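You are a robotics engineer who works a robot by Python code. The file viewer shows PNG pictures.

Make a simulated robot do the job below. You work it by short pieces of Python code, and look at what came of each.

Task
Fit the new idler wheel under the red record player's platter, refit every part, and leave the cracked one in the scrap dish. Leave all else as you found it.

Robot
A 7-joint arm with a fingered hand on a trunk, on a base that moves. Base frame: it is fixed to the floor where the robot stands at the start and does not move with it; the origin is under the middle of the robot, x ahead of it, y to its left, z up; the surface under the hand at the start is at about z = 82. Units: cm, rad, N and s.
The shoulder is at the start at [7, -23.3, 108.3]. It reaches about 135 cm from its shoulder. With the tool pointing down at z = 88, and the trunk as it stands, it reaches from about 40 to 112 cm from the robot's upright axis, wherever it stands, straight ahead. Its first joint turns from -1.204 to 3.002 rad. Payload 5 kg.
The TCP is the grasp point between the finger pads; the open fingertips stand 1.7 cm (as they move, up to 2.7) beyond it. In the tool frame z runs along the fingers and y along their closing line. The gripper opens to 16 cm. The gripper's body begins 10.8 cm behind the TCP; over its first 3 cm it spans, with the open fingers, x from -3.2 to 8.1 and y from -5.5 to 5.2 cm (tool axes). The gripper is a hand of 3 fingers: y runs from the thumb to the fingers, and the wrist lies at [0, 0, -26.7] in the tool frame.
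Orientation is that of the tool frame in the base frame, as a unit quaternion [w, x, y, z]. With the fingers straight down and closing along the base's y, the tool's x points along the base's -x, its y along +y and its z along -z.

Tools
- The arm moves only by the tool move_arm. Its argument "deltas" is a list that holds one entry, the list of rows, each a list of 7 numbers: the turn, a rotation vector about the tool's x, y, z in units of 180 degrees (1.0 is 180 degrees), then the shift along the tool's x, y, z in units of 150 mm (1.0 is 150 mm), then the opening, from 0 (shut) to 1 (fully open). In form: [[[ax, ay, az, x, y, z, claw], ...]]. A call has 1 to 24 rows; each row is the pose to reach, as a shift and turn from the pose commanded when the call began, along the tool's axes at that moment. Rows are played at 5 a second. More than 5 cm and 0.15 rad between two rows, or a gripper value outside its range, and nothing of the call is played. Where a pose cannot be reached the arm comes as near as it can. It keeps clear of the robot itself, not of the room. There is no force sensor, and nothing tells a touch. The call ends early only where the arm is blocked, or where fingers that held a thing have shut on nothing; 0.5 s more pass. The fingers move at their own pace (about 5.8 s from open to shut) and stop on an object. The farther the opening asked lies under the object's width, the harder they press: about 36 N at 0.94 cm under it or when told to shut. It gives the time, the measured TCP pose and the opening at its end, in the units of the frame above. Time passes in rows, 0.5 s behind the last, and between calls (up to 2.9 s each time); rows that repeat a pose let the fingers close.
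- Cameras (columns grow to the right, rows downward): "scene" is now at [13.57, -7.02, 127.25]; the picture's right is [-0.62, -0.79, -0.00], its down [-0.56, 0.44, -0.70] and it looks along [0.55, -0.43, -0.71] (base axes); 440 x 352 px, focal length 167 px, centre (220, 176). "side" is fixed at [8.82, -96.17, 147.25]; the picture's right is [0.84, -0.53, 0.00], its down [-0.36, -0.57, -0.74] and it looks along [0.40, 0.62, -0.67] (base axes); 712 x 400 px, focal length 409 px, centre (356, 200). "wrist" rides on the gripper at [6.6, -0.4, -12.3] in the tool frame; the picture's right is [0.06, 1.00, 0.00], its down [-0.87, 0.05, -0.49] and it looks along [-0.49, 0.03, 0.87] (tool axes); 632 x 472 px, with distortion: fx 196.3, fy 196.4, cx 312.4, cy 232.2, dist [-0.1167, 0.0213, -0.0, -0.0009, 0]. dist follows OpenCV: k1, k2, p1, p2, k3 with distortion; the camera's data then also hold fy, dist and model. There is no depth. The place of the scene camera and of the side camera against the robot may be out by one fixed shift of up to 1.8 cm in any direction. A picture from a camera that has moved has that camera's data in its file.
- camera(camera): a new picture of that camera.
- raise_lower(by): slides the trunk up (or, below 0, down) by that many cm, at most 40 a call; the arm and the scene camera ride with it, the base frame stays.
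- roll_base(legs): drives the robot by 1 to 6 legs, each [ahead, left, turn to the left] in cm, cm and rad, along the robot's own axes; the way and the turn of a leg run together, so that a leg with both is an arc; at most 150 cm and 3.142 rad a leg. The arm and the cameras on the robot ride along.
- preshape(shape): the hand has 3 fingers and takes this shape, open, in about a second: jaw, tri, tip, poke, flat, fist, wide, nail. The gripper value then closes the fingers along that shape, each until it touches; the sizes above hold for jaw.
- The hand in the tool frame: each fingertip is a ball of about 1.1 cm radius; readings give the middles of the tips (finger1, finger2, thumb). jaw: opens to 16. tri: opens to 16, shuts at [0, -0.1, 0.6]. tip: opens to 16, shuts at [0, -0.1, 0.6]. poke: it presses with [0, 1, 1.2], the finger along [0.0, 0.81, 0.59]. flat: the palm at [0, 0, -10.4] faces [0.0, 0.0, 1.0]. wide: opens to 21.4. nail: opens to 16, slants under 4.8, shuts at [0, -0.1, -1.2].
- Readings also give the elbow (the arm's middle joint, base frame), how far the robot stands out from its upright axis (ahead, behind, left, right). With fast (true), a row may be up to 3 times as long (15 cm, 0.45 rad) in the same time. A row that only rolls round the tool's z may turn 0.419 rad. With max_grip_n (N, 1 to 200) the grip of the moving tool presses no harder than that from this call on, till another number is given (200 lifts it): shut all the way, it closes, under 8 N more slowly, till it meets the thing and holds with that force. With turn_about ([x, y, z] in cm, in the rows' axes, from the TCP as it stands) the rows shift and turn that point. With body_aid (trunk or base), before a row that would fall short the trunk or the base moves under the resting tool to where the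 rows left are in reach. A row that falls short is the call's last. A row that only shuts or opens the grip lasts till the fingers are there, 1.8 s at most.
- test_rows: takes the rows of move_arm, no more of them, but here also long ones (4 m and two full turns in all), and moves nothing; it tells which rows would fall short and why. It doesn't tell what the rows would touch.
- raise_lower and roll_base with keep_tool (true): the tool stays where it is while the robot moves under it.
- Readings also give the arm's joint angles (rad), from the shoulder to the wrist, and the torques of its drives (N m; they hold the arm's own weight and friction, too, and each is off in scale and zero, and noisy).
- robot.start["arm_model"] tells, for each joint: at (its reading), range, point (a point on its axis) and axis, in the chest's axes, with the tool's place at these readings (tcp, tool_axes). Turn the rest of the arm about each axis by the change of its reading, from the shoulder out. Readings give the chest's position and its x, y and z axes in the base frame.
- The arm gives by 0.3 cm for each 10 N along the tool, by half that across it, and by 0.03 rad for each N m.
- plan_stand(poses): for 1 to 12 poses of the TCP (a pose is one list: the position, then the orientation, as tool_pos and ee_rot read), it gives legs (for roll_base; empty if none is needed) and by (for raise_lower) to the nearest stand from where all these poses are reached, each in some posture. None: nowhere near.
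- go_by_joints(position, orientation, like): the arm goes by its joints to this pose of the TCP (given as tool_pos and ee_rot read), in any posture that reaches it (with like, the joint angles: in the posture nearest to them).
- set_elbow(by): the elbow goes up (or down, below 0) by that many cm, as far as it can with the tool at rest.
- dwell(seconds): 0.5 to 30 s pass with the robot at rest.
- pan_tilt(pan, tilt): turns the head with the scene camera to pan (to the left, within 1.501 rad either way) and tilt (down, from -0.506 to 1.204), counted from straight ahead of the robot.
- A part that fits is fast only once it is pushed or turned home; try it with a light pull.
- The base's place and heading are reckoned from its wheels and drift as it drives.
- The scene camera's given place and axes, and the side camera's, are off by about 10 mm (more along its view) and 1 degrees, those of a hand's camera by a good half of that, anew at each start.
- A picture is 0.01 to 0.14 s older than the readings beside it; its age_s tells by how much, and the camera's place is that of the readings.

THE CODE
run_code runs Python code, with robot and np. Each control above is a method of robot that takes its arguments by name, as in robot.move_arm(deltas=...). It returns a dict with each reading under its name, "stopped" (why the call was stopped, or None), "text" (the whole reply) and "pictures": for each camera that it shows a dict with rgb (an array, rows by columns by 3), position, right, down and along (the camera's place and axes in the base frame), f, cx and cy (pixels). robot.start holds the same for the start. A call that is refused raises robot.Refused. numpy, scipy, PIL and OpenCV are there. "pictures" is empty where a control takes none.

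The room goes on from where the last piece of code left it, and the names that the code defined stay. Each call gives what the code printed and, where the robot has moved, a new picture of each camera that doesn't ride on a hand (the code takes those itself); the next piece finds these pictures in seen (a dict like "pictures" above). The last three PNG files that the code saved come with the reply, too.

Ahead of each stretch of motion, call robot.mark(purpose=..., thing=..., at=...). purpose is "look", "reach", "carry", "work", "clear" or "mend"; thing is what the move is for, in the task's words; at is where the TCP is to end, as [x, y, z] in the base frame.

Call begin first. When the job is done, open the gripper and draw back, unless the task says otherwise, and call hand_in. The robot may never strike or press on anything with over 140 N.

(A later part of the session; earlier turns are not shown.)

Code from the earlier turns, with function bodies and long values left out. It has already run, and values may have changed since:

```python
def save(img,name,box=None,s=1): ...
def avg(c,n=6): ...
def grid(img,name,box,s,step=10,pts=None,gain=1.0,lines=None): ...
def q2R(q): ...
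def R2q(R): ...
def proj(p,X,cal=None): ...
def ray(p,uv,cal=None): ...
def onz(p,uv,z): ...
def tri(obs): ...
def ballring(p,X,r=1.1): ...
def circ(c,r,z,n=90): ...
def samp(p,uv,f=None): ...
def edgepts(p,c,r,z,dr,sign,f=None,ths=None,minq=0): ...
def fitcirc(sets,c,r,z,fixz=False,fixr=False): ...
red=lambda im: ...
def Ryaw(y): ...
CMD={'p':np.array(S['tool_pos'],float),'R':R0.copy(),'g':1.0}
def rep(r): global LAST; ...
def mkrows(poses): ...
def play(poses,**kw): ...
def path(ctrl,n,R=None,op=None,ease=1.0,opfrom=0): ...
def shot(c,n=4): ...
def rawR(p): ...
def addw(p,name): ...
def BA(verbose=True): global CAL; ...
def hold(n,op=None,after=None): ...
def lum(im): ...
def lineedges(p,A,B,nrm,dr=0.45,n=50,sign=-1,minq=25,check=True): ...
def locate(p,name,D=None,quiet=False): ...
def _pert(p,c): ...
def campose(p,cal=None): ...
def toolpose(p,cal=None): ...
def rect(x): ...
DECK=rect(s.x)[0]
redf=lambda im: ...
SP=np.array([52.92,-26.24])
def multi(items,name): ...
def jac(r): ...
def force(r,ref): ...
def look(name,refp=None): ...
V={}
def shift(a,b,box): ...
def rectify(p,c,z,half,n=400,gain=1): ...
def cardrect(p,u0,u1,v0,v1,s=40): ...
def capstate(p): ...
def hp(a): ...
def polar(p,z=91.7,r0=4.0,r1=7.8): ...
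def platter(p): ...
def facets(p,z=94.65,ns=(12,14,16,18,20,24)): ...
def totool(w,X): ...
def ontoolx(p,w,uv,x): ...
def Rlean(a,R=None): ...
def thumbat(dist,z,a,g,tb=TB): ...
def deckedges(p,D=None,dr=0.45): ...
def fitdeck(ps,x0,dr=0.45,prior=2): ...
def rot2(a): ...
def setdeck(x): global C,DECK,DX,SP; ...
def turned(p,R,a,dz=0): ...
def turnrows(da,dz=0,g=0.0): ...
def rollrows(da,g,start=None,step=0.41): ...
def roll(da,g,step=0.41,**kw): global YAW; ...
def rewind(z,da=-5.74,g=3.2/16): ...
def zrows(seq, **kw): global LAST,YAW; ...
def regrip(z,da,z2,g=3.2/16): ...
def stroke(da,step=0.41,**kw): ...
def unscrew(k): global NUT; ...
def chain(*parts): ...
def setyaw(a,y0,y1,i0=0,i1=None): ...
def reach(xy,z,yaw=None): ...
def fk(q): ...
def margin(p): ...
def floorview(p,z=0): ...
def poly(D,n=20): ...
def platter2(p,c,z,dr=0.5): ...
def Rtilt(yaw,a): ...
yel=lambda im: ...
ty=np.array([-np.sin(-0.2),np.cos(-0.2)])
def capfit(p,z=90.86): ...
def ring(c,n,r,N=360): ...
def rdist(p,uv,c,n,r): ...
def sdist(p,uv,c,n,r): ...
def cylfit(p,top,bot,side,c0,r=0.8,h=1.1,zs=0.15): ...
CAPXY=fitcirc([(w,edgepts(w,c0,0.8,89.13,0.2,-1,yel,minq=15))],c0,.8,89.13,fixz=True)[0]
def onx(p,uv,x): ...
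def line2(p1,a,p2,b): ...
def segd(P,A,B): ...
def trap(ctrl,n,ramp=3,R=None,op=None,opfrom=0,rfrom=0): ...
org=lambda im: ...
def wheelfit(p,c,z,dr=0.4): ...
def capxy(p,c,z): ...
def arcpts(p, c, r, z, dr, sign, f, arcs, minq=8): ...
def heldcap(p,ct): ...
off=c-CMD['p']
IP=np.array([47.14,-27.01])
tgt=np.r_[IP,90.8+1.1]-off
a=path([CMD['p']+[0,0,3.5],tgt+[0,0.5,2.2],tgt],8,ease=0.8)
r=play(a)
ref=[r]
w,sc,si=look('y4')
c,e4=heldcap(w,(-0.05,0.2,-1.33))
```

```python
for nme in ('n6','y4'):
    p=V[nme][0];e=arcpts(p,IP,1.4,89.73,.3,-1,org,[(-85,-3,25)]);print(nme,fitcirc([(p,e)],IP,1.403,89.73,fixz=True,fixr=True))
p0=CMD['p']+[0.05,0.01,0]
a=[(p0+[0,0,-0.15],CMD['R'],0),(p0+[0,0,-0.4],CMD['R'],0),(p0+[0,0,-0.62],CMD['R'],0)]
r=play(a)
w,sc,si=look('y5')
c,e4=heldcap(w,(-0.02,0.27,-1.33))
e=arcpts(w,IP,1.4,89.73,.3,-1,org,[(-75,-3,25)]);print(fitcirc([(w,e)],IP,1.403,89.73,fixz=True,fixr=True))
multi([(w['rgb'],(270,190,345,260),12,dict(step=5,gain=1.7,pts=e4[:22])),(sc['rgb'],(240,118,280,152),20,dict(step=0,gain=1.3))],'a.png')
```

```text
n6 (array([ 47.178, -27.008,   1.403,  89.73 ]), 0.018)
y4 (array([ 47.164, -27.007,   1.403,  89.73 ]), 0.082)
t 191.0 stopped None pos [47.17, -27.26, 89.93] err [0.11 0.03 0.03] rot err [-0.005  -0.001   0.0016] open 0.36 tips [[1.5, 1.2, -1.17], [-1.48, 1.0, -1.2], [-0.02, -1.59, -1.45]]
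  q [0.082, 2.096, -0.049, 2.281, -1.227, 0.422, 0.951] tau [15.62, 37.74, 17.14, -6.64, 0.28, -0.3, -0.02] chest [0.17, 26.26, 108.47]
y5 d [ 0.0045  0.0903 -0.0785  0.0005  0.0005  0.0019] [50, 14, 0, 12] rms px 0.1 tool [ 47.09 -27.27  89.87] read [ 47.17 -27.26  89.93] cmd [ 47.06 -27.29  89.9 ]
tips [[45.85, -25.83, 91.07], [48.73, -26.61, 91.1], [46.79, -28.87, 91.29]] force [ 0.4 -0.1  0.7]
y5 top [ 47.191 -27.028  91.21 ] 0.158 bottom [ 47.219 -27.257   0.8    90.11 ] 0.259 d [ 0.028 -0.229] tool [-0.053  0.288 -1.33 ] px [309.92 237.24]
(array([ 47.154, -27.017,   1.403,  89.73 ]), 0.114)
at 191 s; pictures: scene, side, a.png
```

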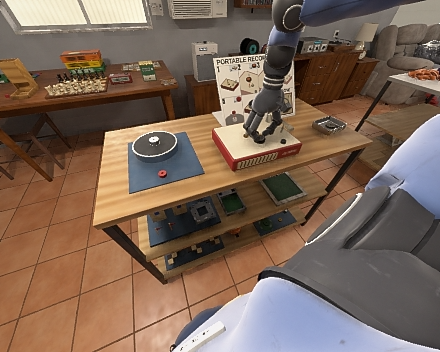

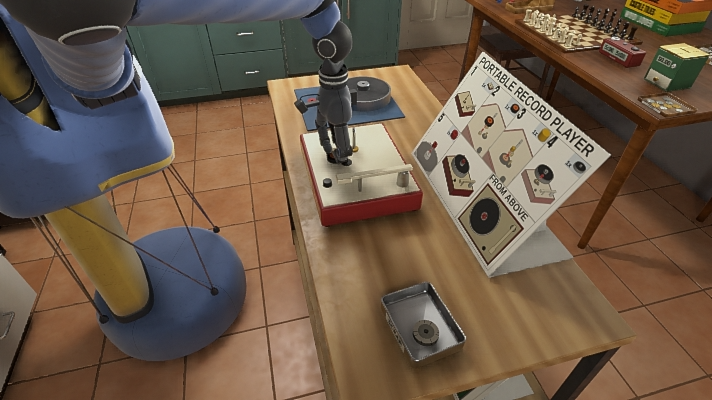

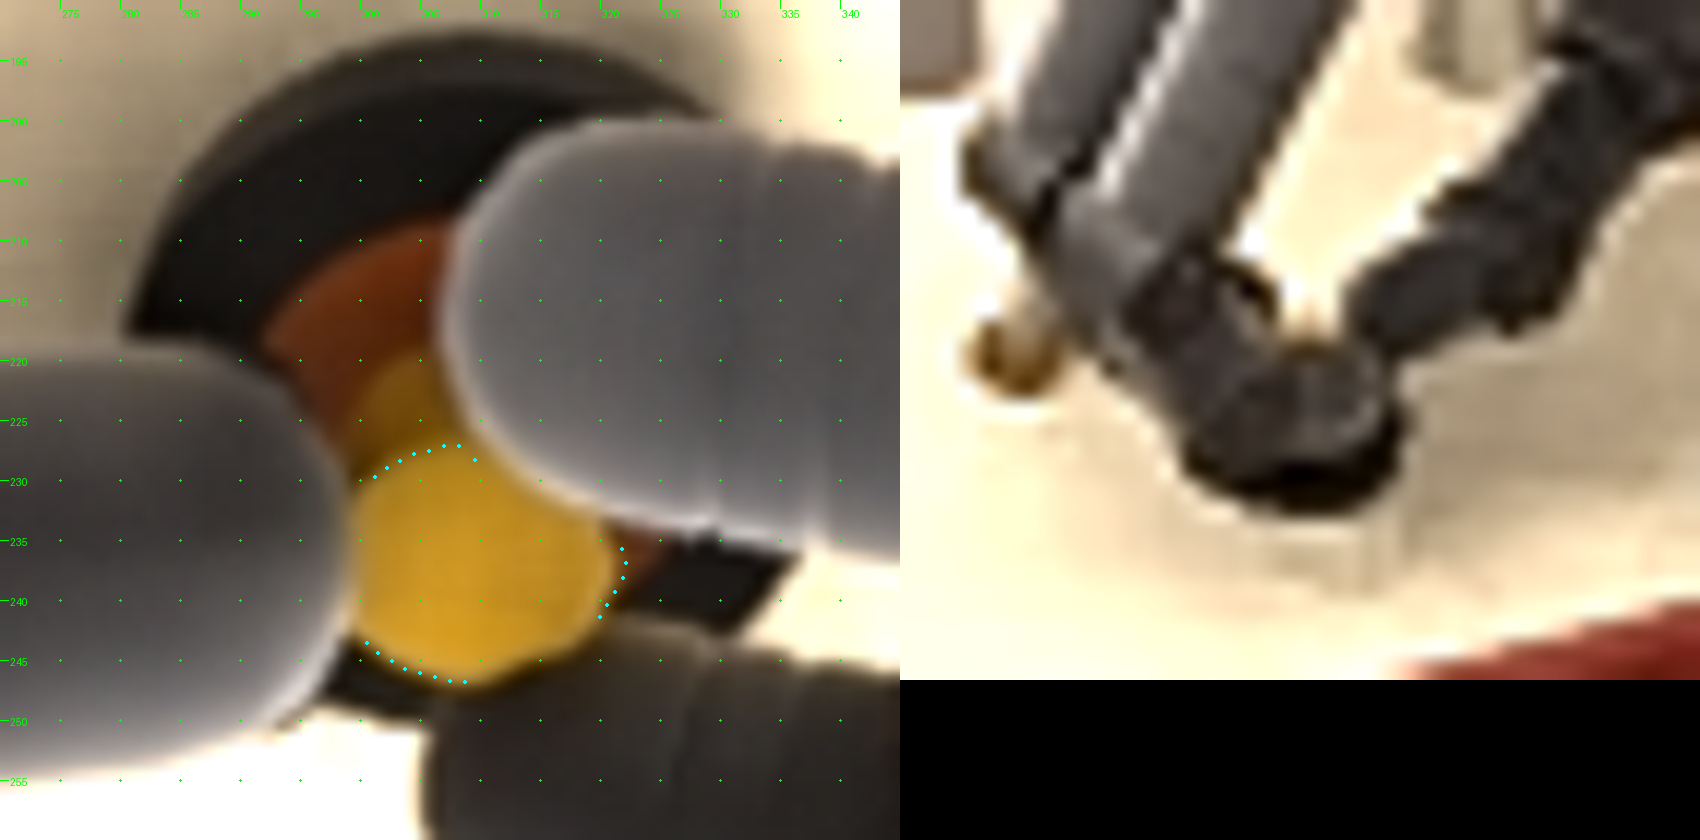

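```python
robot.mark(purpose="work",thing="yellow cap",at=[47.05,-27.28,89.4])
p0=CMD['p']+[-0.01,0.01,0]
a=[(p0+[0,0,-0.25],CMD['R'],0),(p0+[0,0,-0.55],CMD['R'],0)]
r=play(a,max_grip_n=7)
w,sc,si=look('y6')
c,e4=heldcap(w,(-0.02,0.27,-1.4))
r=play(hold(1,op=2.0))
w,sc,si=look('y7')
grn=lambda im: im[...,1]
def capz(p,z=90.86):
    e=edgepts(p,IP,0.8,z,0.3,-1,grn,minq=15); x,m=fitcirc([(p,e)],IP,.79,z,fixz=True); t,_=campose(p)
    d=np.r_[x[:2],z]-t; s=((IP-t[:2])@d[:2])/(d[:2]@d[:2]); print(p['id'],'cap',x,m,'z on axis',(t+s*d).round(3))
for n in ('c2','c5','y7'): capz(V[n][0])
multi([(V['y6'][0]['rgb'],(270,190,345,265),8,dict(step=5,gain=1.7)),(w['rgb'],(270,190,345,265),8,dict(step=5,gain=1.7,lines=[proj(w,circ(IP,.8,90.86))])),(V['c2'][0]['rgb'],(270,190,345,265),8,dict(step=5,gain=1.7))],'a.png')
```

```text
t 191.8 stopped None pos [47.09, -27.24, 89.51] err [0.04 0.04 0.16] rot err [-0.007  -0.0008  0.0016] open 0.34 tips [[1.51, 0.87, -1.29], [-1.48, 1.0, -1.2], [0.03, -1.47, -1.36]]
  q [0.079, 2.091, -0.051, 2.283, -1.223, 0.412, 0.953] tau [14.09, 37.71, 15.39, -5.29, 0.36, -0.16, 0.03] chest [0.15, 26.29, 108.48]
y6 d [-0.0645  0.1829 -0.0474  0.0004  0.0004  0.0023] [50, 14, 0, 12] rms px 0.1 tool [ 47.1  -27.21  89.43] read [ 47.09 -27.24  89.51] cmd [ 47.05 -27.28  89.35]
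tips [[45.78, -26.08, 90.73], [48.74, -26.54, 90.66], [46.77, -28.67, 90.76]] force [ 0.   0.4 -3. ]
y6 top [ 47.25  -26.947  90.837] 0.134 bottom [ 46.382 -28.466   0.8    89.737] 0.053 d [-0.868 -1.519] tool [-0.102  0.312 -1.399] px [310.22 238.46]
t 193.1 stopped None pos [47.09, -27.24, 89.48] err [0.04 0.04 0.13] rot err [-0.0068  0.0012  0.0017] open 2.19 tips [[1.46, 2.22, -1.26], [-1.49, 2.05, -1.24], [0.03, -2.34, -1.27]]
  q [0.077, 2.091, -0.051, 2.283, -1.223, 0.412, 0.953] tau [14.37, 38.6, 16.34, -6.22, 0.05, -0.26, -0.11] chest [0.16, 26.29, 108.47]
y7 d [-0.0577  0.1786 -0.0435  0.0004  0.0005  0.0023] [50, 14, 0, 11] rms px 0.11 tool [ 47.1  -27.21  89.4 ] read [ 47.09 -27.24  89.48] cmd [ 47.05 -27.28  89.35]
tips [[46.09, -24.77, 90.7], [48.95, -25.51, 90.68], [46.6, -29.52, 90.63]] force [-0.3 -0.6 -0.2]
c2 cap [ 47.154 -27.02    0.779  90.86 ] 0.108 z on axis [ 47.139 -27.018  90.885]
c5 cap [ 47.167 -27.02    0.776  90.86 ] 0.127 z on axis [ 47.139 -27.016  90.909]
y7 cap [ 47.23  -26.987   0.789  90.86 ] 0.1 z on axis [ 47.145 -26.975  90.999]
at 193 s; pictures: scene, side, a.png
```

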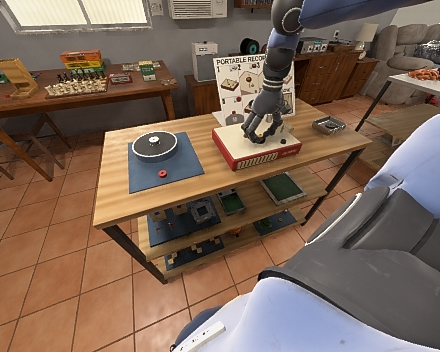

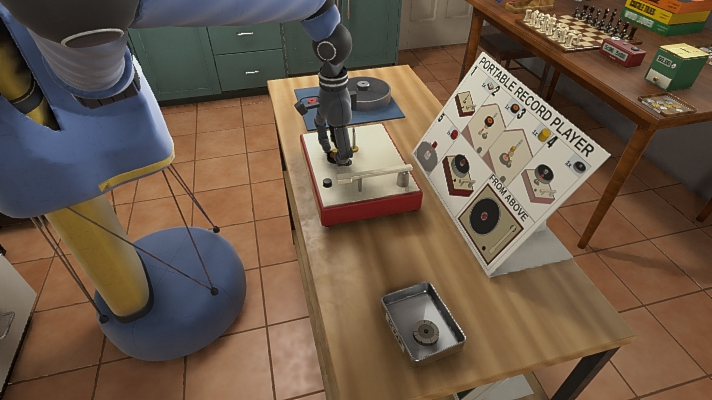

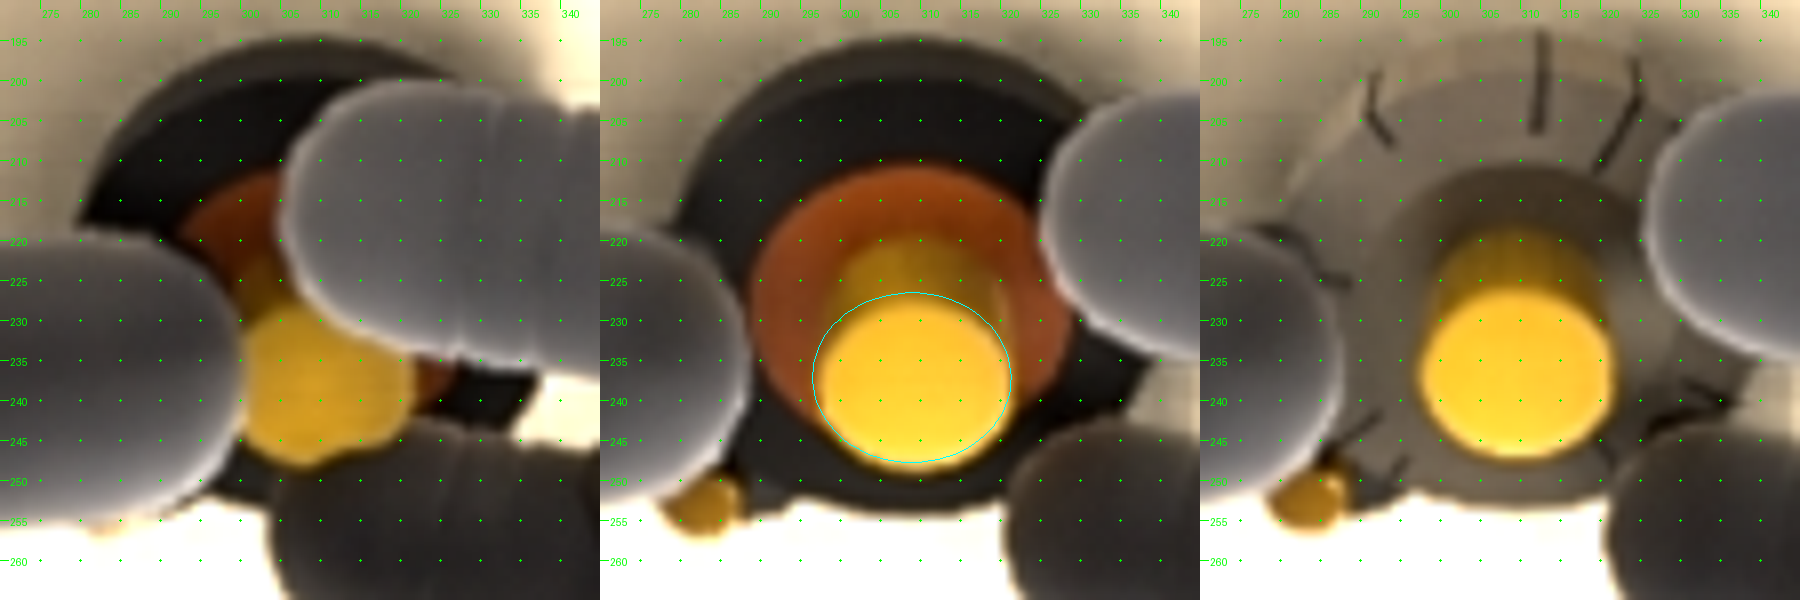

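```python
tgt=np.r_[IP+2.0*ty-[0.04,0.05],91.25]
robot.mark(purpose="work",thing="yellow cap",at=[float(tgt[0]),float(tgt[1]),90.0])
a=chain(([CMD['p']+[0,0,3.0],tgt+[0,0,1.0],tgt],5,dict(ease=0.5)),([tgt+[0,0,-1.3]],4,dict(ease=0)))
print(np.array([x[0] for x in a]).round(2).tolist())
r=play(a)
w,sc,si=look('y8')
multi([(w['rgb'],(220,180,360,280),7,dict(step=10,gain=1.7,lines=[proj(w,circ(IP,.8,90.88))])),(sc['rgb'],(235,118,280,152),18,dict(step=0,gain=1.3))],'a.png')
```

```text
[[47.06, -27.24, 90.0], [47.11, -27.0, 90.93], [47.25, -26.32, 91.73], [47.43, -25.42, 91.78], [47.5, -25.1, 91.25], [47.5, -25.1, 90.92], [47.5, -25.1, 90.6], [47.5, -25.1, 90.28], [47.5, -25.1, 89.95]]
t 195.4 stopped None pos [47.63, -25.27, 90.45] err [ 0.13 -0.17  0.5 ] rot err [-0.0132 -0.0022  0.0016] open 2.15 tips [[1.54, 2.11, -1.04], [-1.47, 1.99, -1.24], [-0.01, -2.19, -1.41]]
  q [0.03, 2.115, 0.019, 2.302, -1.211, 0.428, 1.011] tau [11.84, 32.84, 13.03, -4.4, 1.97, 0.53, 0.03] chest [0.06, 26.25, 108.38]
y8 d [ 0.0605  0.1387 -0.0645  0.0005  0.0003  0.0016] [50, 16, 0, 24] rms px 0.11 tool [ 47.53 -25.15  90.38] read [ 47.63 -25.27  90.45] cmd [ 47.5  -25.1   89.95]
tips [[46.43, -22.78, 91.44], [49.35, -23.5, 91.65], [47.1, -27.31, 91.77]] force [  1.9   5.3 -11.2]
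at 195 s; pictures: scene, side, a.png
```

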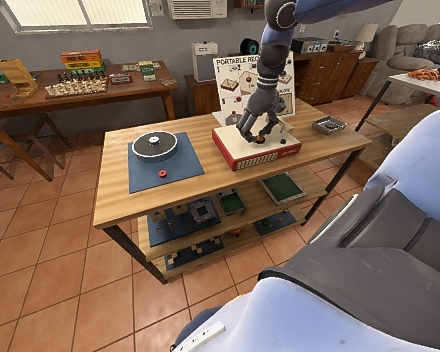

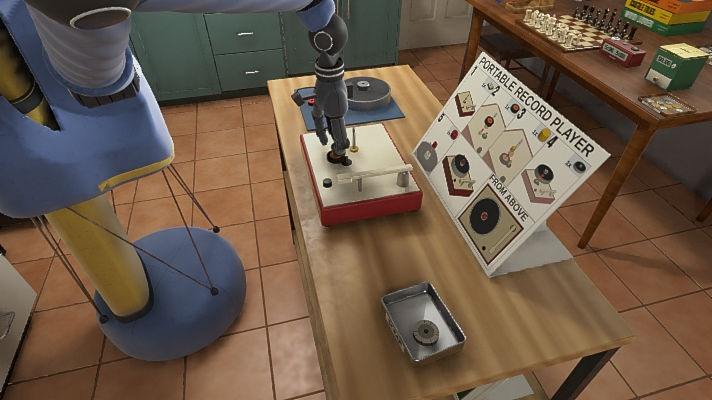

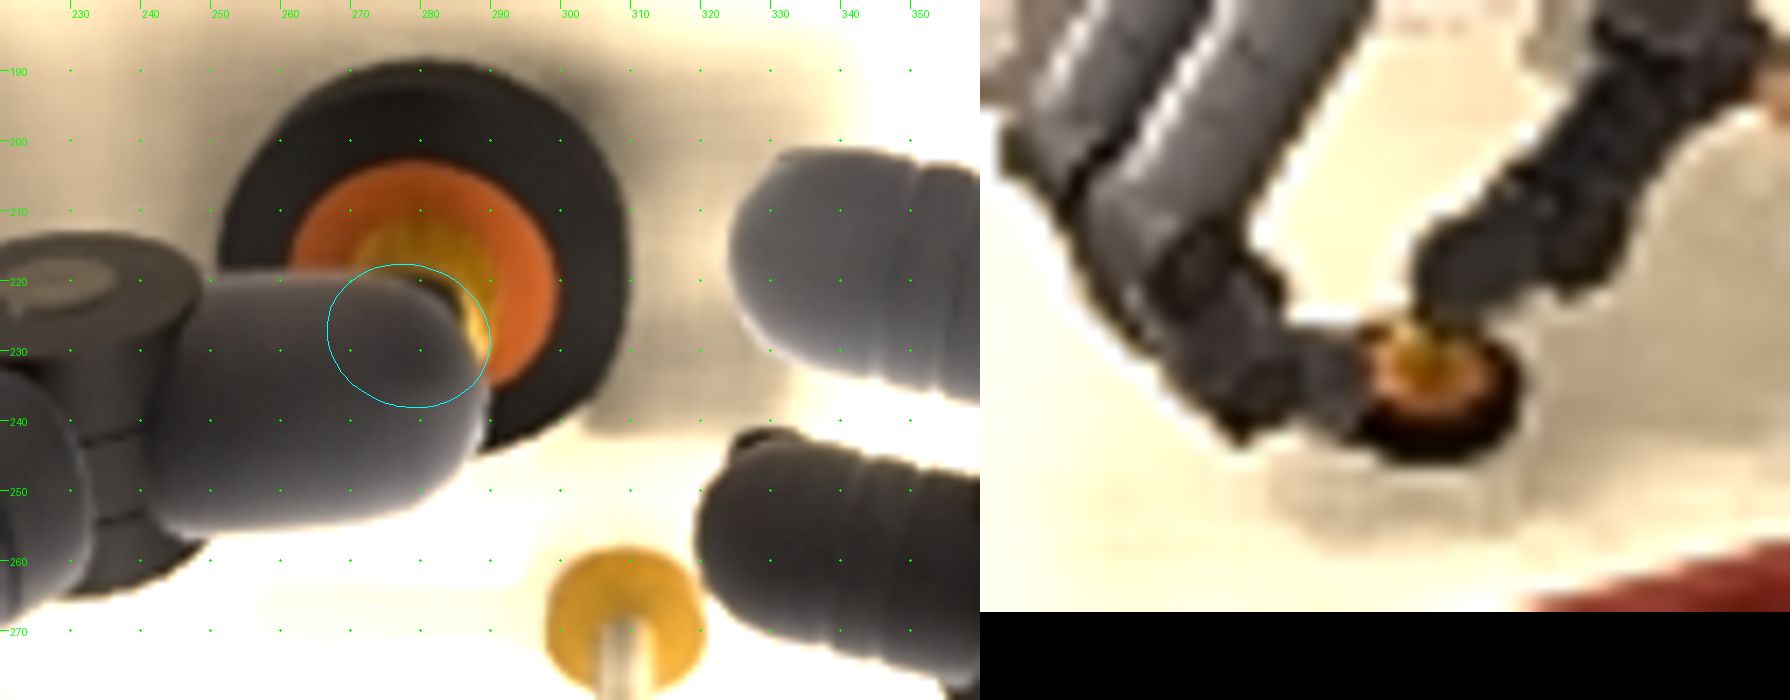

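```python
p0=CMD['p'].copy()
a=[(p0+np.r_[-0.12*ty,-0.3],CMD['R'],CMD['g']),(p0+np.r_[-0.25*ty,-0.6],CMD['R'],CMD['g'])]
r=play(a);print(force(r,ref))
tgt=np.r_[IP-0.26*ty-[0.04,0.05],89.45]
a=path([CMD['p']+[0,0,3.8],tgt+[0,0,3.8],tgt],8,ease=0.4)
print(np.array([x[0] for x in a]).round(2).tolist())
r=play(a);ref=[r]
w,sc,si=look('y9')
for n in ('c2','c5','y7','y9'): capz(V[n][0])
multi([(V['y7'][0]['rgb'],(270,190,345,265),8,dict(step=5,gain=1.7)),(w['rgb'],(270,190,345,265),8,dict(step=5,gain=1.7,lines=[proj(w,circ(IP,.8,90.86))])),(V['c2'][0]['rgb'],(270,190,345,265),8,dict(step=5,gain=1.7))],'a.png')
```

```text
t 196.3 stopped None pos [47.45, -25.44, 90.4] err [ 0.   -0.1   1.05] rot err [-0.0213 -0.0034 -0.0004] open 2.1 tips [[1.54, 2.11, -1.04], [-1.47, 1.99, -1.24], [-0.05, -1.99, -1.5]]
  q [0.028, 2.117, 0.016, 2.3, -1.213, 0.421, 1.007] tau [4.63, 28.28, 7.58, -0.01, 2.55, 0.8, 0.03] chest [-0.04, 26.41, 108.43]
[  2.4   7.  -28.7]
[[47.44, -25.36, 89.94], [47.43, -25.45, 90.71], [47.38, -25.68, 91.58], [47.26, -26.29, 92.25], [47.12, -26.97, 91.67], [47.07, -27.21, 90.81], [47.05, -27.3, 90.04], [47.05, -27.31, 89.45]]
t 198.3 stopped None pos [47.01, -27.35, 89.42] err [-0.04 -0.04 -0.03] rot err [-0.005  -0.001  -0.0004] open 2.07 tips [[1.54, 2.11, -1.04], [-1.47, 1.99, -1.24], [0.0, -2.19, -1.36]]
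  q [0.079, 2.094, -0.054, 2.283, -1.22, 0.415, 0.953] tau [17.19, 39.39, 17.74, -6.13, 0.34, -0.25, 0.04] chest [0.19, 26.34, 108.38]
y9 d [ 0.1248  0.1113 -0.0054  0.0004 -0.0003  0.001 ] [50, 14, 0, 11] rms px 0.11 tool [ 47.08 -27.23  89.44] read [ 47.01 -27.35  89.42] cmd [ 47.05 -27.31  89.45]
tips [[45.98, -24.88, 90.52], [48.91, -25.59, 90.72], [46.65, -29.41, 90.76]] force [0. 0. 0.]
c2 cap [ 47.154 -27.02    0.779  90.86 ] 0.108 z on axis [ 47.139 -27.018  90.885]
c5 cap [ 47.167 -27.02    0.776  90.86 ] 0.127 z on axis [ 47.139 -27.016  90.909]
y7 cap [ 47.23  -26.987   0.789  90.86 ] 0.1 z on axis [ 47.145 -26.975  90.999]
y9 cap [ 47.17  -26.998   0.78   90.86 ] 0.055 z on axis [ 47.142 -26.994  90.906]
at 198 s; pictures: scene, side, a.png
```

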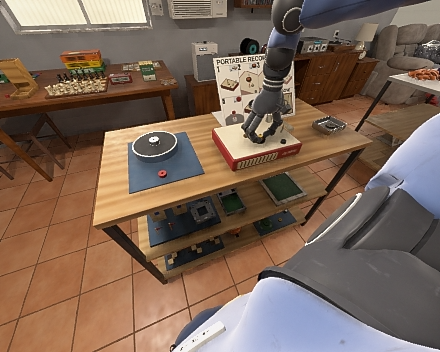

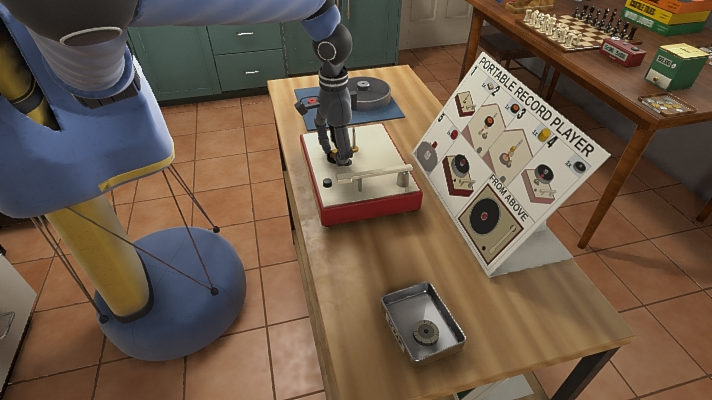

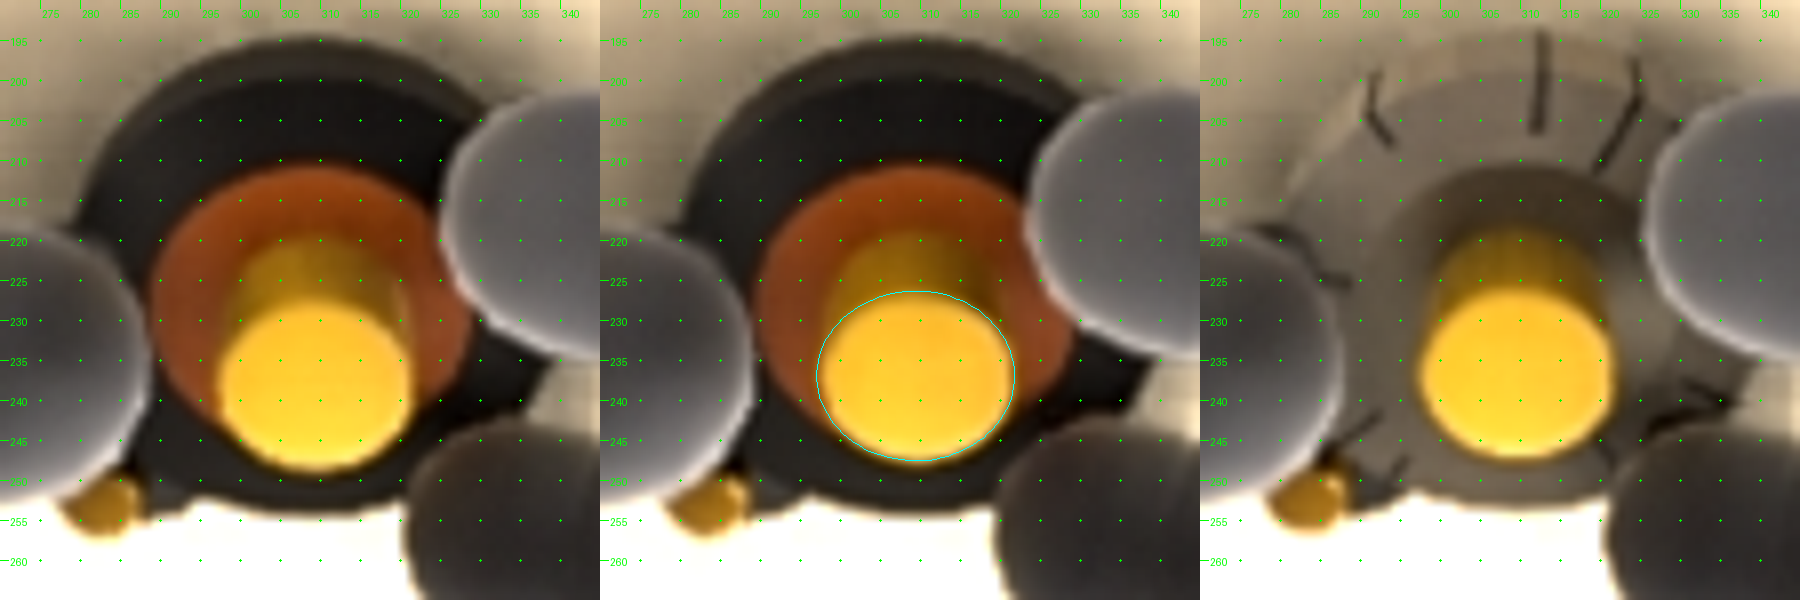

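```python
r=play(hold(2,op=0),max_grip_n=2.5)
w,sc,si=look('y10');ref=[r]
def heldcap2(p,z=90.88):
    c=np.r_[IP,z]
    top=arcpts(p,c,.79,z,.3,-1,grn,[(-48,-15,8),(85,112,6),(185,228,8)])
    x,m=fitcirc([(p,top)],c,.78,z,fixz=True,fixr=True);t,_=campose(p)
    d=np.r_[x[:2],z]-t; s=((IP-t[:2])@d[:2])/(d[:2]@d[:2]); print(p['id'],'cap',x,m,'z on axis',(t+s*d).round(3),'px',proj(p,np.r_[x[:2],z]).round(2))
heldcap2(w)
r=play([(CMD['p']+[0,0,0.24],CMD['R'],0)])
w,sc,si=look('y11');heldcap2(w)
multi([(V[n][0]['rgb'],(270,190,345,265),11,dict(step=5,gain=1.7,lines=[proj(V[n][0],circ(IP,.8,90.9))])) for n in ('y10','y11')],'a.png')
```

```text
t 200.3 stopped None pos [47.02, -27.36, 89.42] err [-0.03 -0.05 -0.03] rot err [-0.005  -0.001  -0.0004] open 0.25 tips [[1.46, 1.02, -1.13], [-1.48, 1.11, -1.09], [-0.06, -1.54, -1.31]]
  q [0.079, 2.094, -0.054, 2.283, -1.22, 0.414, 0.953] tau [14.08, 39.19, 16.22, -6.7, 0.13, -0.38, 0.03] chest [0.18, 26.36, 108.38]
y10 d [ 0.1336  0.1082  0.0002  0.0004 -0.0002  0.001 ] [50, 14, 0, 12] rms px 0.1 tool [ 47.09 -27.24  89.45] read [ 47.02 -27.36  89.42] cmd [ 47.05 -27.31  89.45]
tips [[45.86, -25.98, 90.6], [48.76, -26.46, 90.56], [46.84, -28.79, 90.74]] force [ 0.  -1.  -2.9]
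y10 cap [ 47.167 -26.988   0.78   90.88 ] 0.113 z on axis [ 47.144 -26.985  90.919] px [309.93 237.61]
t 200.8 stopped None pos [47.1, -27.37, 89.47] err [ 0.05 -0.06 -0.22] rot err [-0.005  -0.001  -0.0004] open 0.22 tips [[1.46, 1.02, -1.13], [-1.48, 1.11, -1.09], [-0.06, -1.54, -1.31]]
  q [0.08, 2.096, -0.054, 2.283, -1.22, 0.415, 0.951] tau [16.16, 38.38, 16.96, -7.39, 0.02, -0.48, 0.12] chest [0.19, 26.36, 108.38]
y11 d [ 0.0484  0.1592 -0.0788  0.0003 -0.0002  0.0014] [50, 14, 0, 12] rms px 0.1 tool [ 47.09 -27.28  89.54] read [ 47.1  -27.37  89.47] cmd [ 47.05 -27.31  89.69]
tips [[45.85, -26.01, 90.69], [48.75, -26.5, 90.65], [46.84, -28.82, 90.82]] force [ 0.2 -0.4  1.8]
y11 cap [ 47.166 -27.006   0.78   90.88 ] 0.104 z on axis [ 47.141 -27.003  90.922] px [310.25 236.89]
at 201 s; pictures: scene, side, a.png
```

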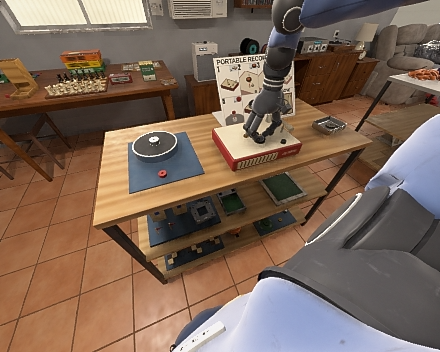

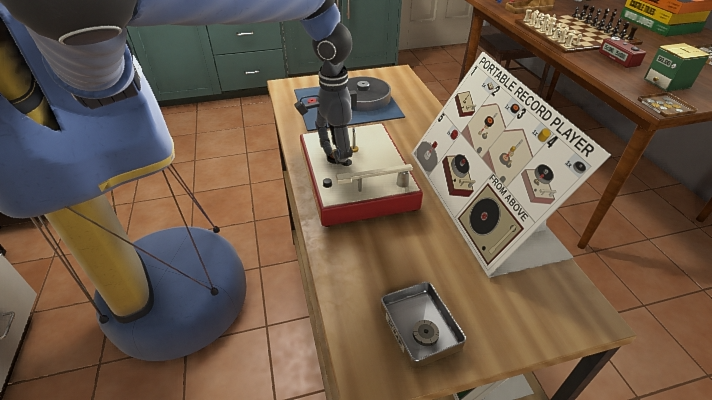

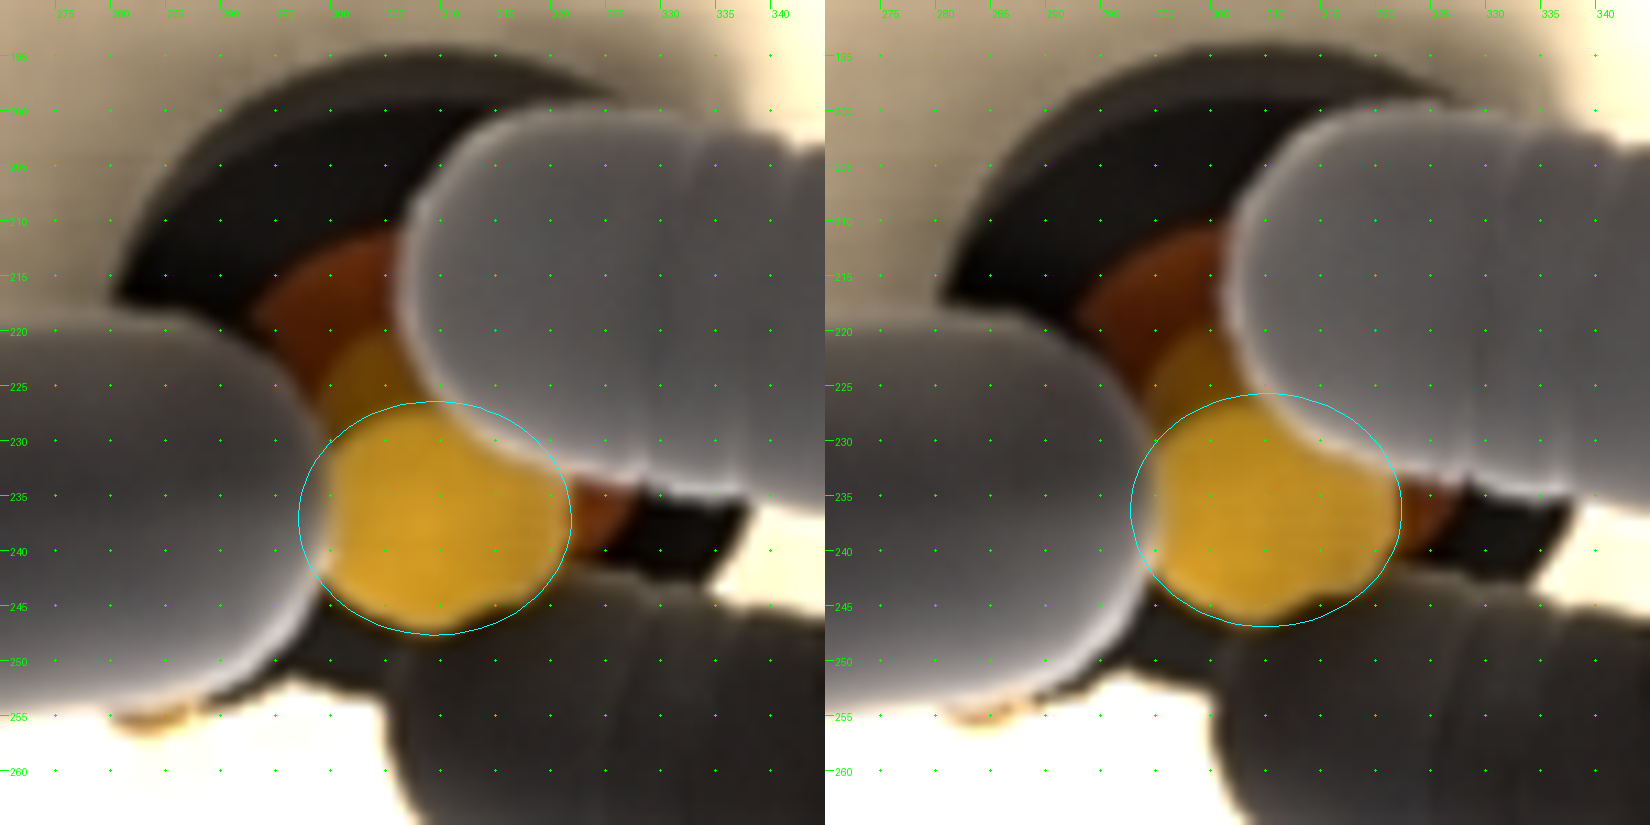

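```python
robot.mark(purpose="clear",thing="yellow cap",at=[47.05,-27.3,93])
r=play(hold(1,op=2.2))
w,sc,si=look('y12');capz(w)
robot.mark(purpose="reach",thing="platter",at=[75,4,86.0])
a=trap([(47.05,-27.3,100),(48,-24,103),(75,4,103),(75,4,97),(75,4,89.3)],19,ramp=4,R=Rtilt(-0.2,0.035),op=4.8,opfrom=4)
P=np.array([x[0] for x in a]);print(P.round(1).tolist(),np.linalg.norm(np.diff(P,axis=0),axis=1).max())
r=play(a);ref=[r]
w=shot('wrist');si=shot('side');sc=shot('scene');V['p3']=(w,sc,si)
x=platter2(w,(75.05,3.9),86.05,dr=0.6);print(toolpose(w)[0])
multi([(w['rgb'],(150,80,480,330),3,dict(step=0,gain=1.2)),(si['rgb'],(315,120,370,172),14,dict(step=0))],'a.png')
```

```text
t 201.8 stopped None pos [47.06, -27.43, 89.57] err [ 0.01 -0.12 -0.12] rot err [-0.005  -0.001  -0.0004] open 1.98 tips [[1.55, 2.24, -1.14], [-1.53, 2.19, -1.16], [0.06, -2.27, -1.3]]
  q [0.082, 2.096, -0.054, 2.281, -1.22, 0.417, 0.951] tau [14.78, 37.83, 15.84, -6.77, 0.36, -0.15, 0.04] chest [0.18, 26.35, 108.38]
y12 d [ 0.0487  0.1532 -0.0701  0.0004 -0.0001  0.0017] [50, 14, 0, 12] rms px 0.12 tool [ 47.09 -27.31  89.6 ] read [ 47.06 -27.43  89.57] cmd [ 47.05 -27.31  89.69]
tips [[46.01, -24.83, 90.78], [49.02, -25.48, 90.8], [46.58, -29.55, 90.86]] force [ 0.1  1.  -0.6]
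y12 cap [ 47.167 -27.011   0.784  90.86 ] 0.084 z on axis [ 47.14  -27.008  90.905]
[[47.1, -27.3, 90.3], [47.1, -27.2, 91.8], [47.3, -26.8, 94.1], [48.4, -25.4, 96.8], [50.3, -23.1, 98.6], [52.5, -20.5, 99.7], [54.7, -17.9, 100.3], [57.1, -15.3, 100.7], [59.4, -12.7, 100.8], [61.8, -10.1, 100.7], [64.2, -7.5, 100.4], [66.5, -5.0, 100.0], [68.9, -2.5, 99.2], [71.2, -0.0, 98.1], [73.2, 2.2, 96.3], [74.6, 3.6, 93.7], [75.0, 4.0, 91.4], [75.0, 4.0, 89.9], [75.0, 4.0, 89.3]] 3.5166421893071216
t 206.1 stopped None pos [75.18, 4.07, 89.38] err [0.18 0.07 0.08] rot err [-0.0053 -0.004  -0.0004] open 4.86 tips [[1.51, 3.39, -1.16], [-1.48, 3.38, -1.09], [0.0, -3.62, -1.25]]
  q [-0.845, 2.538, 0.857, 1.874, -1.124, 0.475, 1.375] tau [47.86, 10.04, 18.09, -7.83, 0.42, -0.03, -0.07] chest [0.46, 26.51, 108.31]
platter None [74.9204  3.9601 85.9419  0.0025 -0.0009] 0.0068 185 tool [ 0.02 -0.12  3.23]
[74.94411357  3.98433017 89.16965115]
at 206 s; pictures: scene, side, a.png
```

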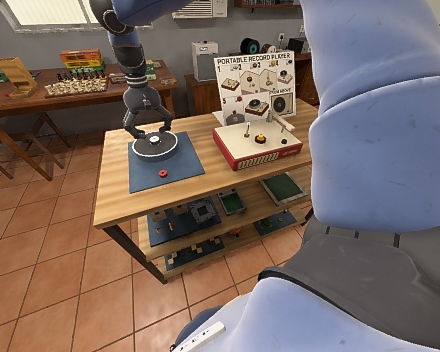

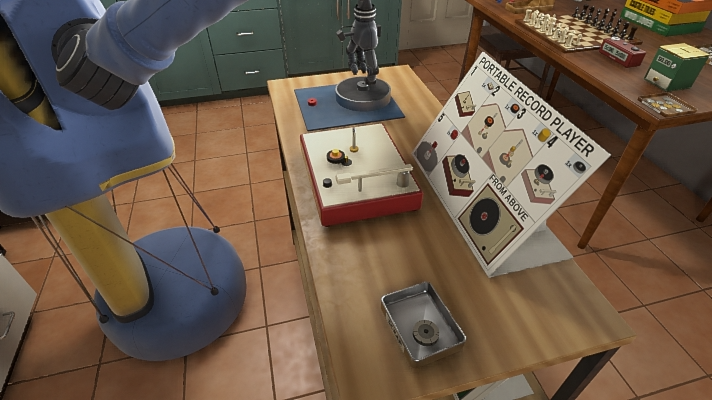

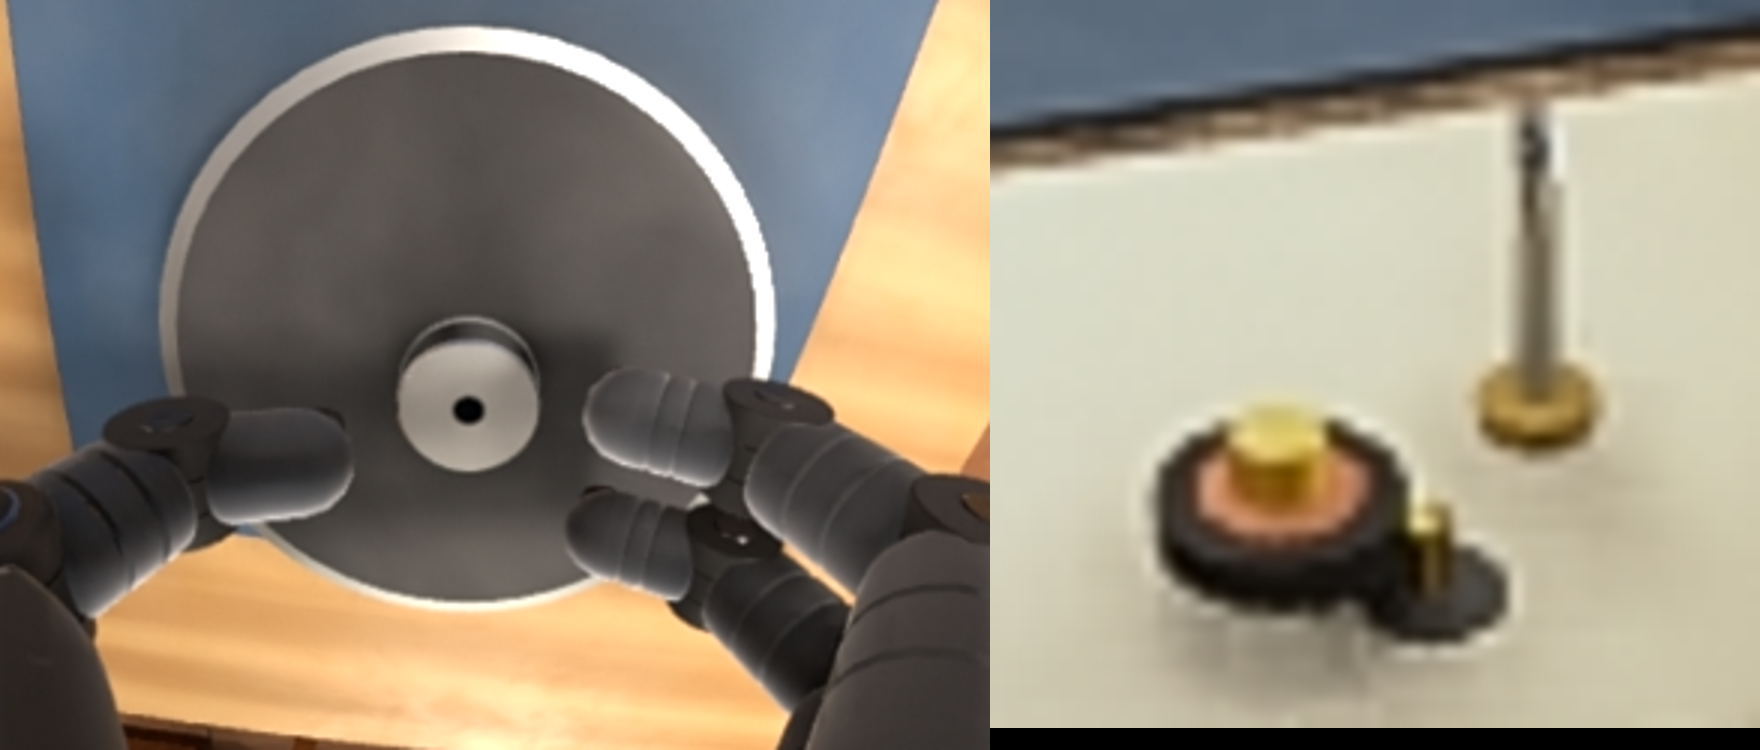

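```python
a=path([(74.97,3.93,88),(74.97,3.93,85.97)],4); a+=hold(1,after=a); a+=hold(2,op=0,after=a)
r=play(a,max_grip_n=200)
w=shot('wrist');V['p4']=(w,)
x=platter2(w,(74.92,3.96),85.95,dr=0.6);print(toolpose(w)[0],force(r,ref))
grid(w['rgb'],'a.png',(150,100,480,380),3.5,step=0,gain=1.3)
```

```text
t 208.7 stopped None pos [75.1, 4.01, 85.84] err [ 0.13  0.08 -0.13] rot err [-0.0033 -0.0042 -0.0024] open 2.63 tips [[1.54, 2.31, -1.16], [-1.59, 2.32, -1.04], [0.0, -2.73, -1.4]]
  q [-0.892, 2.529, 0.855, 1.887, -1.1, 0.424, 1.386] tau [48.97, 10.24, 17.2, -7.44, 0.36, -0.19, -0.06] chest [0.47, 26.5, 108.29]
platter None [75.0351  3.8568 85.9902  0.0019 -0.0006] 0.0059 197 tool [ 0.02 -0.02 -0.22]
[75.05877587  3.87837475 85.77217668] [ 0.3 -0.4 -0.6]
at 209 s; pictures: scene, side, a.png
```

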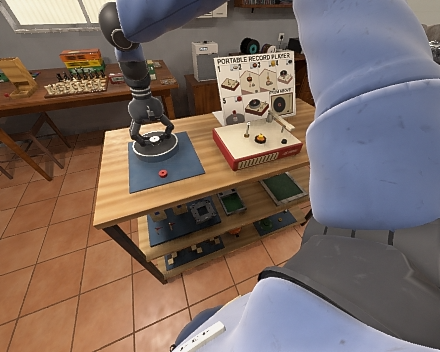

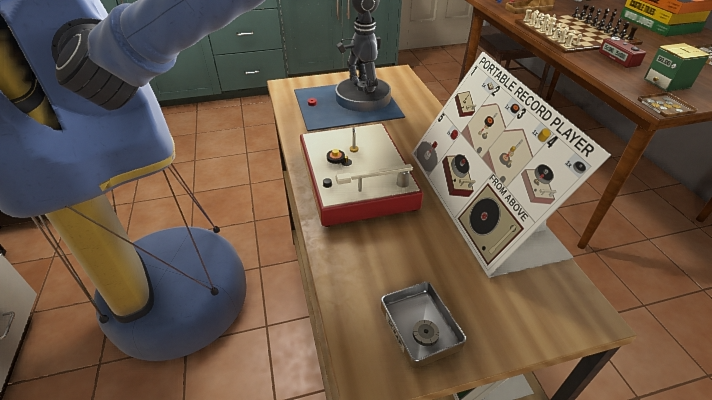

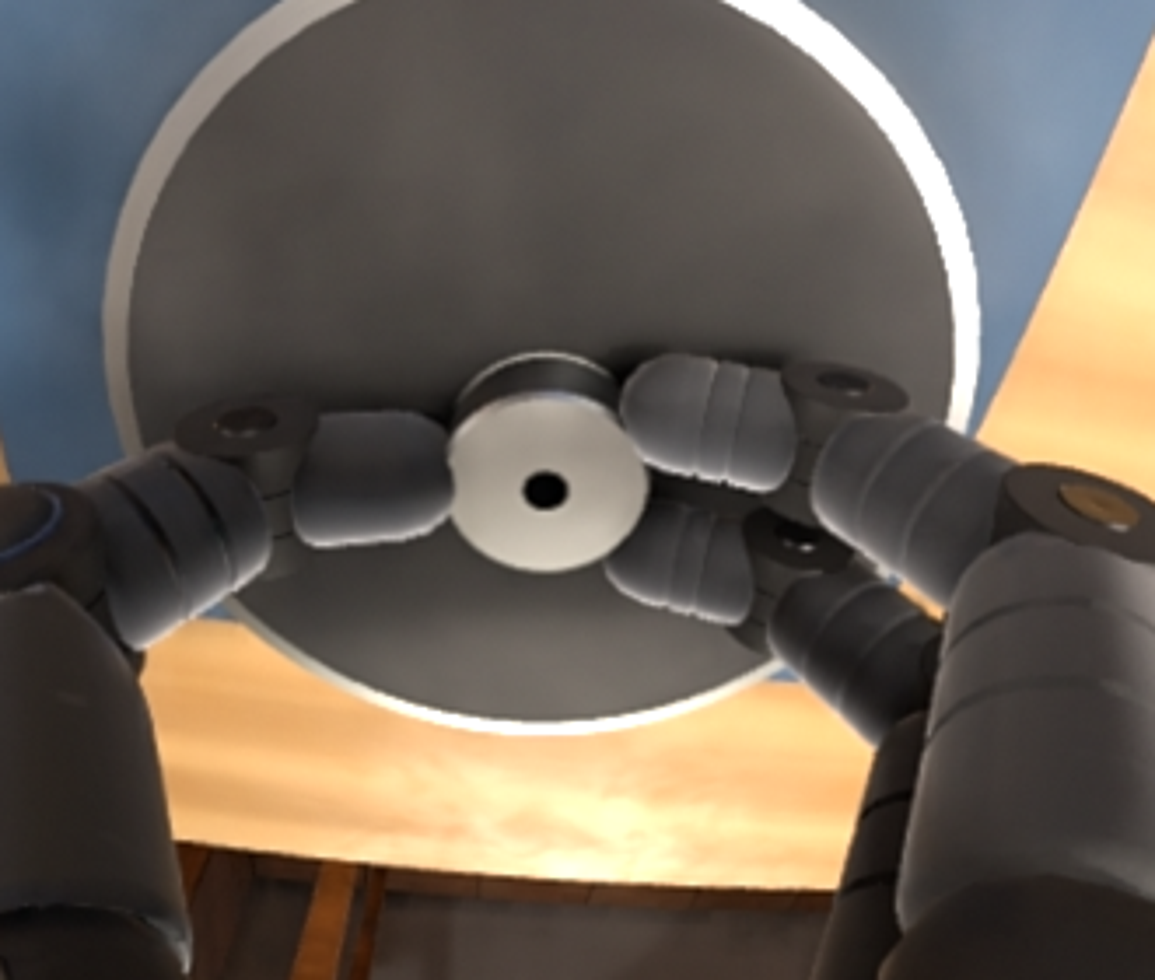

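```python
robot.mark(purpose="carry",thing="platter",at=[53.08,-25.75,91.6])
a=trap([(74.97,3.93,101),(62,-14,102),(53.06,-25.78,101.8),(53.06,-25.78,98.3)],20,ramp=5)
P=np.array([x[0] for x in a]);print(P.round(1).tolist(),np.linalg.norm(np.diff(P,axis=0),axis=1).max())
r=play(a);ref=[r]
w,sc,si=look('p5')
x=platter2(w,SP,98.3,dr=0.6)
E=deckedges(w,DECK)
grid(w['rgb'],'a.png',(100,50,530,350),3.5,step=0,gain=1.2,pts=np.concatenate([e[2] for e in E if len(e[2])]))
multi([(si['rgb'],(305,90,405,180),8,dict(step=0,lines=[proj(si,circ(x,8.27,x[2]))])),(sc['rgb'],(215,90,290,150),12,dict(step=0,lines=[proj(sc,circ(x,8.27,x[2]))]))],'b.png')
```

```text
[[75.0, 3.9, 86.4], [74.9, 3.9, 87.4], [74.8, 3.6, 88.9], [74.3, 3.0, 90.9], [73.5, 1.8, 93.2], [72.2, 0.1, 95.2], [70.8, -1.9, 96.8], [69.2, -4.0, 98.1], [67.6, -6.2, 99.0], [65.9, -8.5, 99.7], [64.2, -10.8, 100.2], [62.5, -13.1, 100.6], [60.7, -15.5, 100.8], [59.0, -17.8, 100.9], [57.3, -20.2, 100.8], [55.6, -22.4, 100.5], [54.4, -24.1, 100.1], [53.5, -25.2, 99.4], [53.1, -25.7, 98.7], [53.1, -25.8, 98.3]] 2.920150090193082
t 213.2 stopped None pos [53.01, -25.88, 98.33] err [-0.05 -0.1   0.03] rot err [-0.0033 -0.0042 -0.0004] open 2.45 tips [[1.58, 2.33, -1.17], [-1.59, 2.32, -1.04], [-0.02, -2.65, -1.37]]
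  q [-0.026, 2.243, 0.105, 2.145, -1.185, 0.595, 0.946] tau [22.74, 35.76, 17.34, -9.77, 0.28, -0.27, -0.06] chest [0.25, 26.29, 108.27]
p5 d [ 0.0409  0.1962 -0.0081  0.0007 -0.0002  0.0013] [50, 7, 0, 8] rms px 0.14 tool [ 53.07 -25.65  98.26] read [ 53.01 -25.88  98.33] cmd [ 53.06 -25.78  98.3 ]
tips [[51.97, -23.08, 99.49], [55.08, -23.71, 99.37], [52.56, -28.28, 99.56]] force [0. 0. 0.]
platter p5 [ 53.0564 -25.6319  98.4135  -0.0028   0.0237] 0.007 193 tool [ 0.02  0.01 -0.15]
at 213 s; pictures: scene, side, a.png, b.png
```

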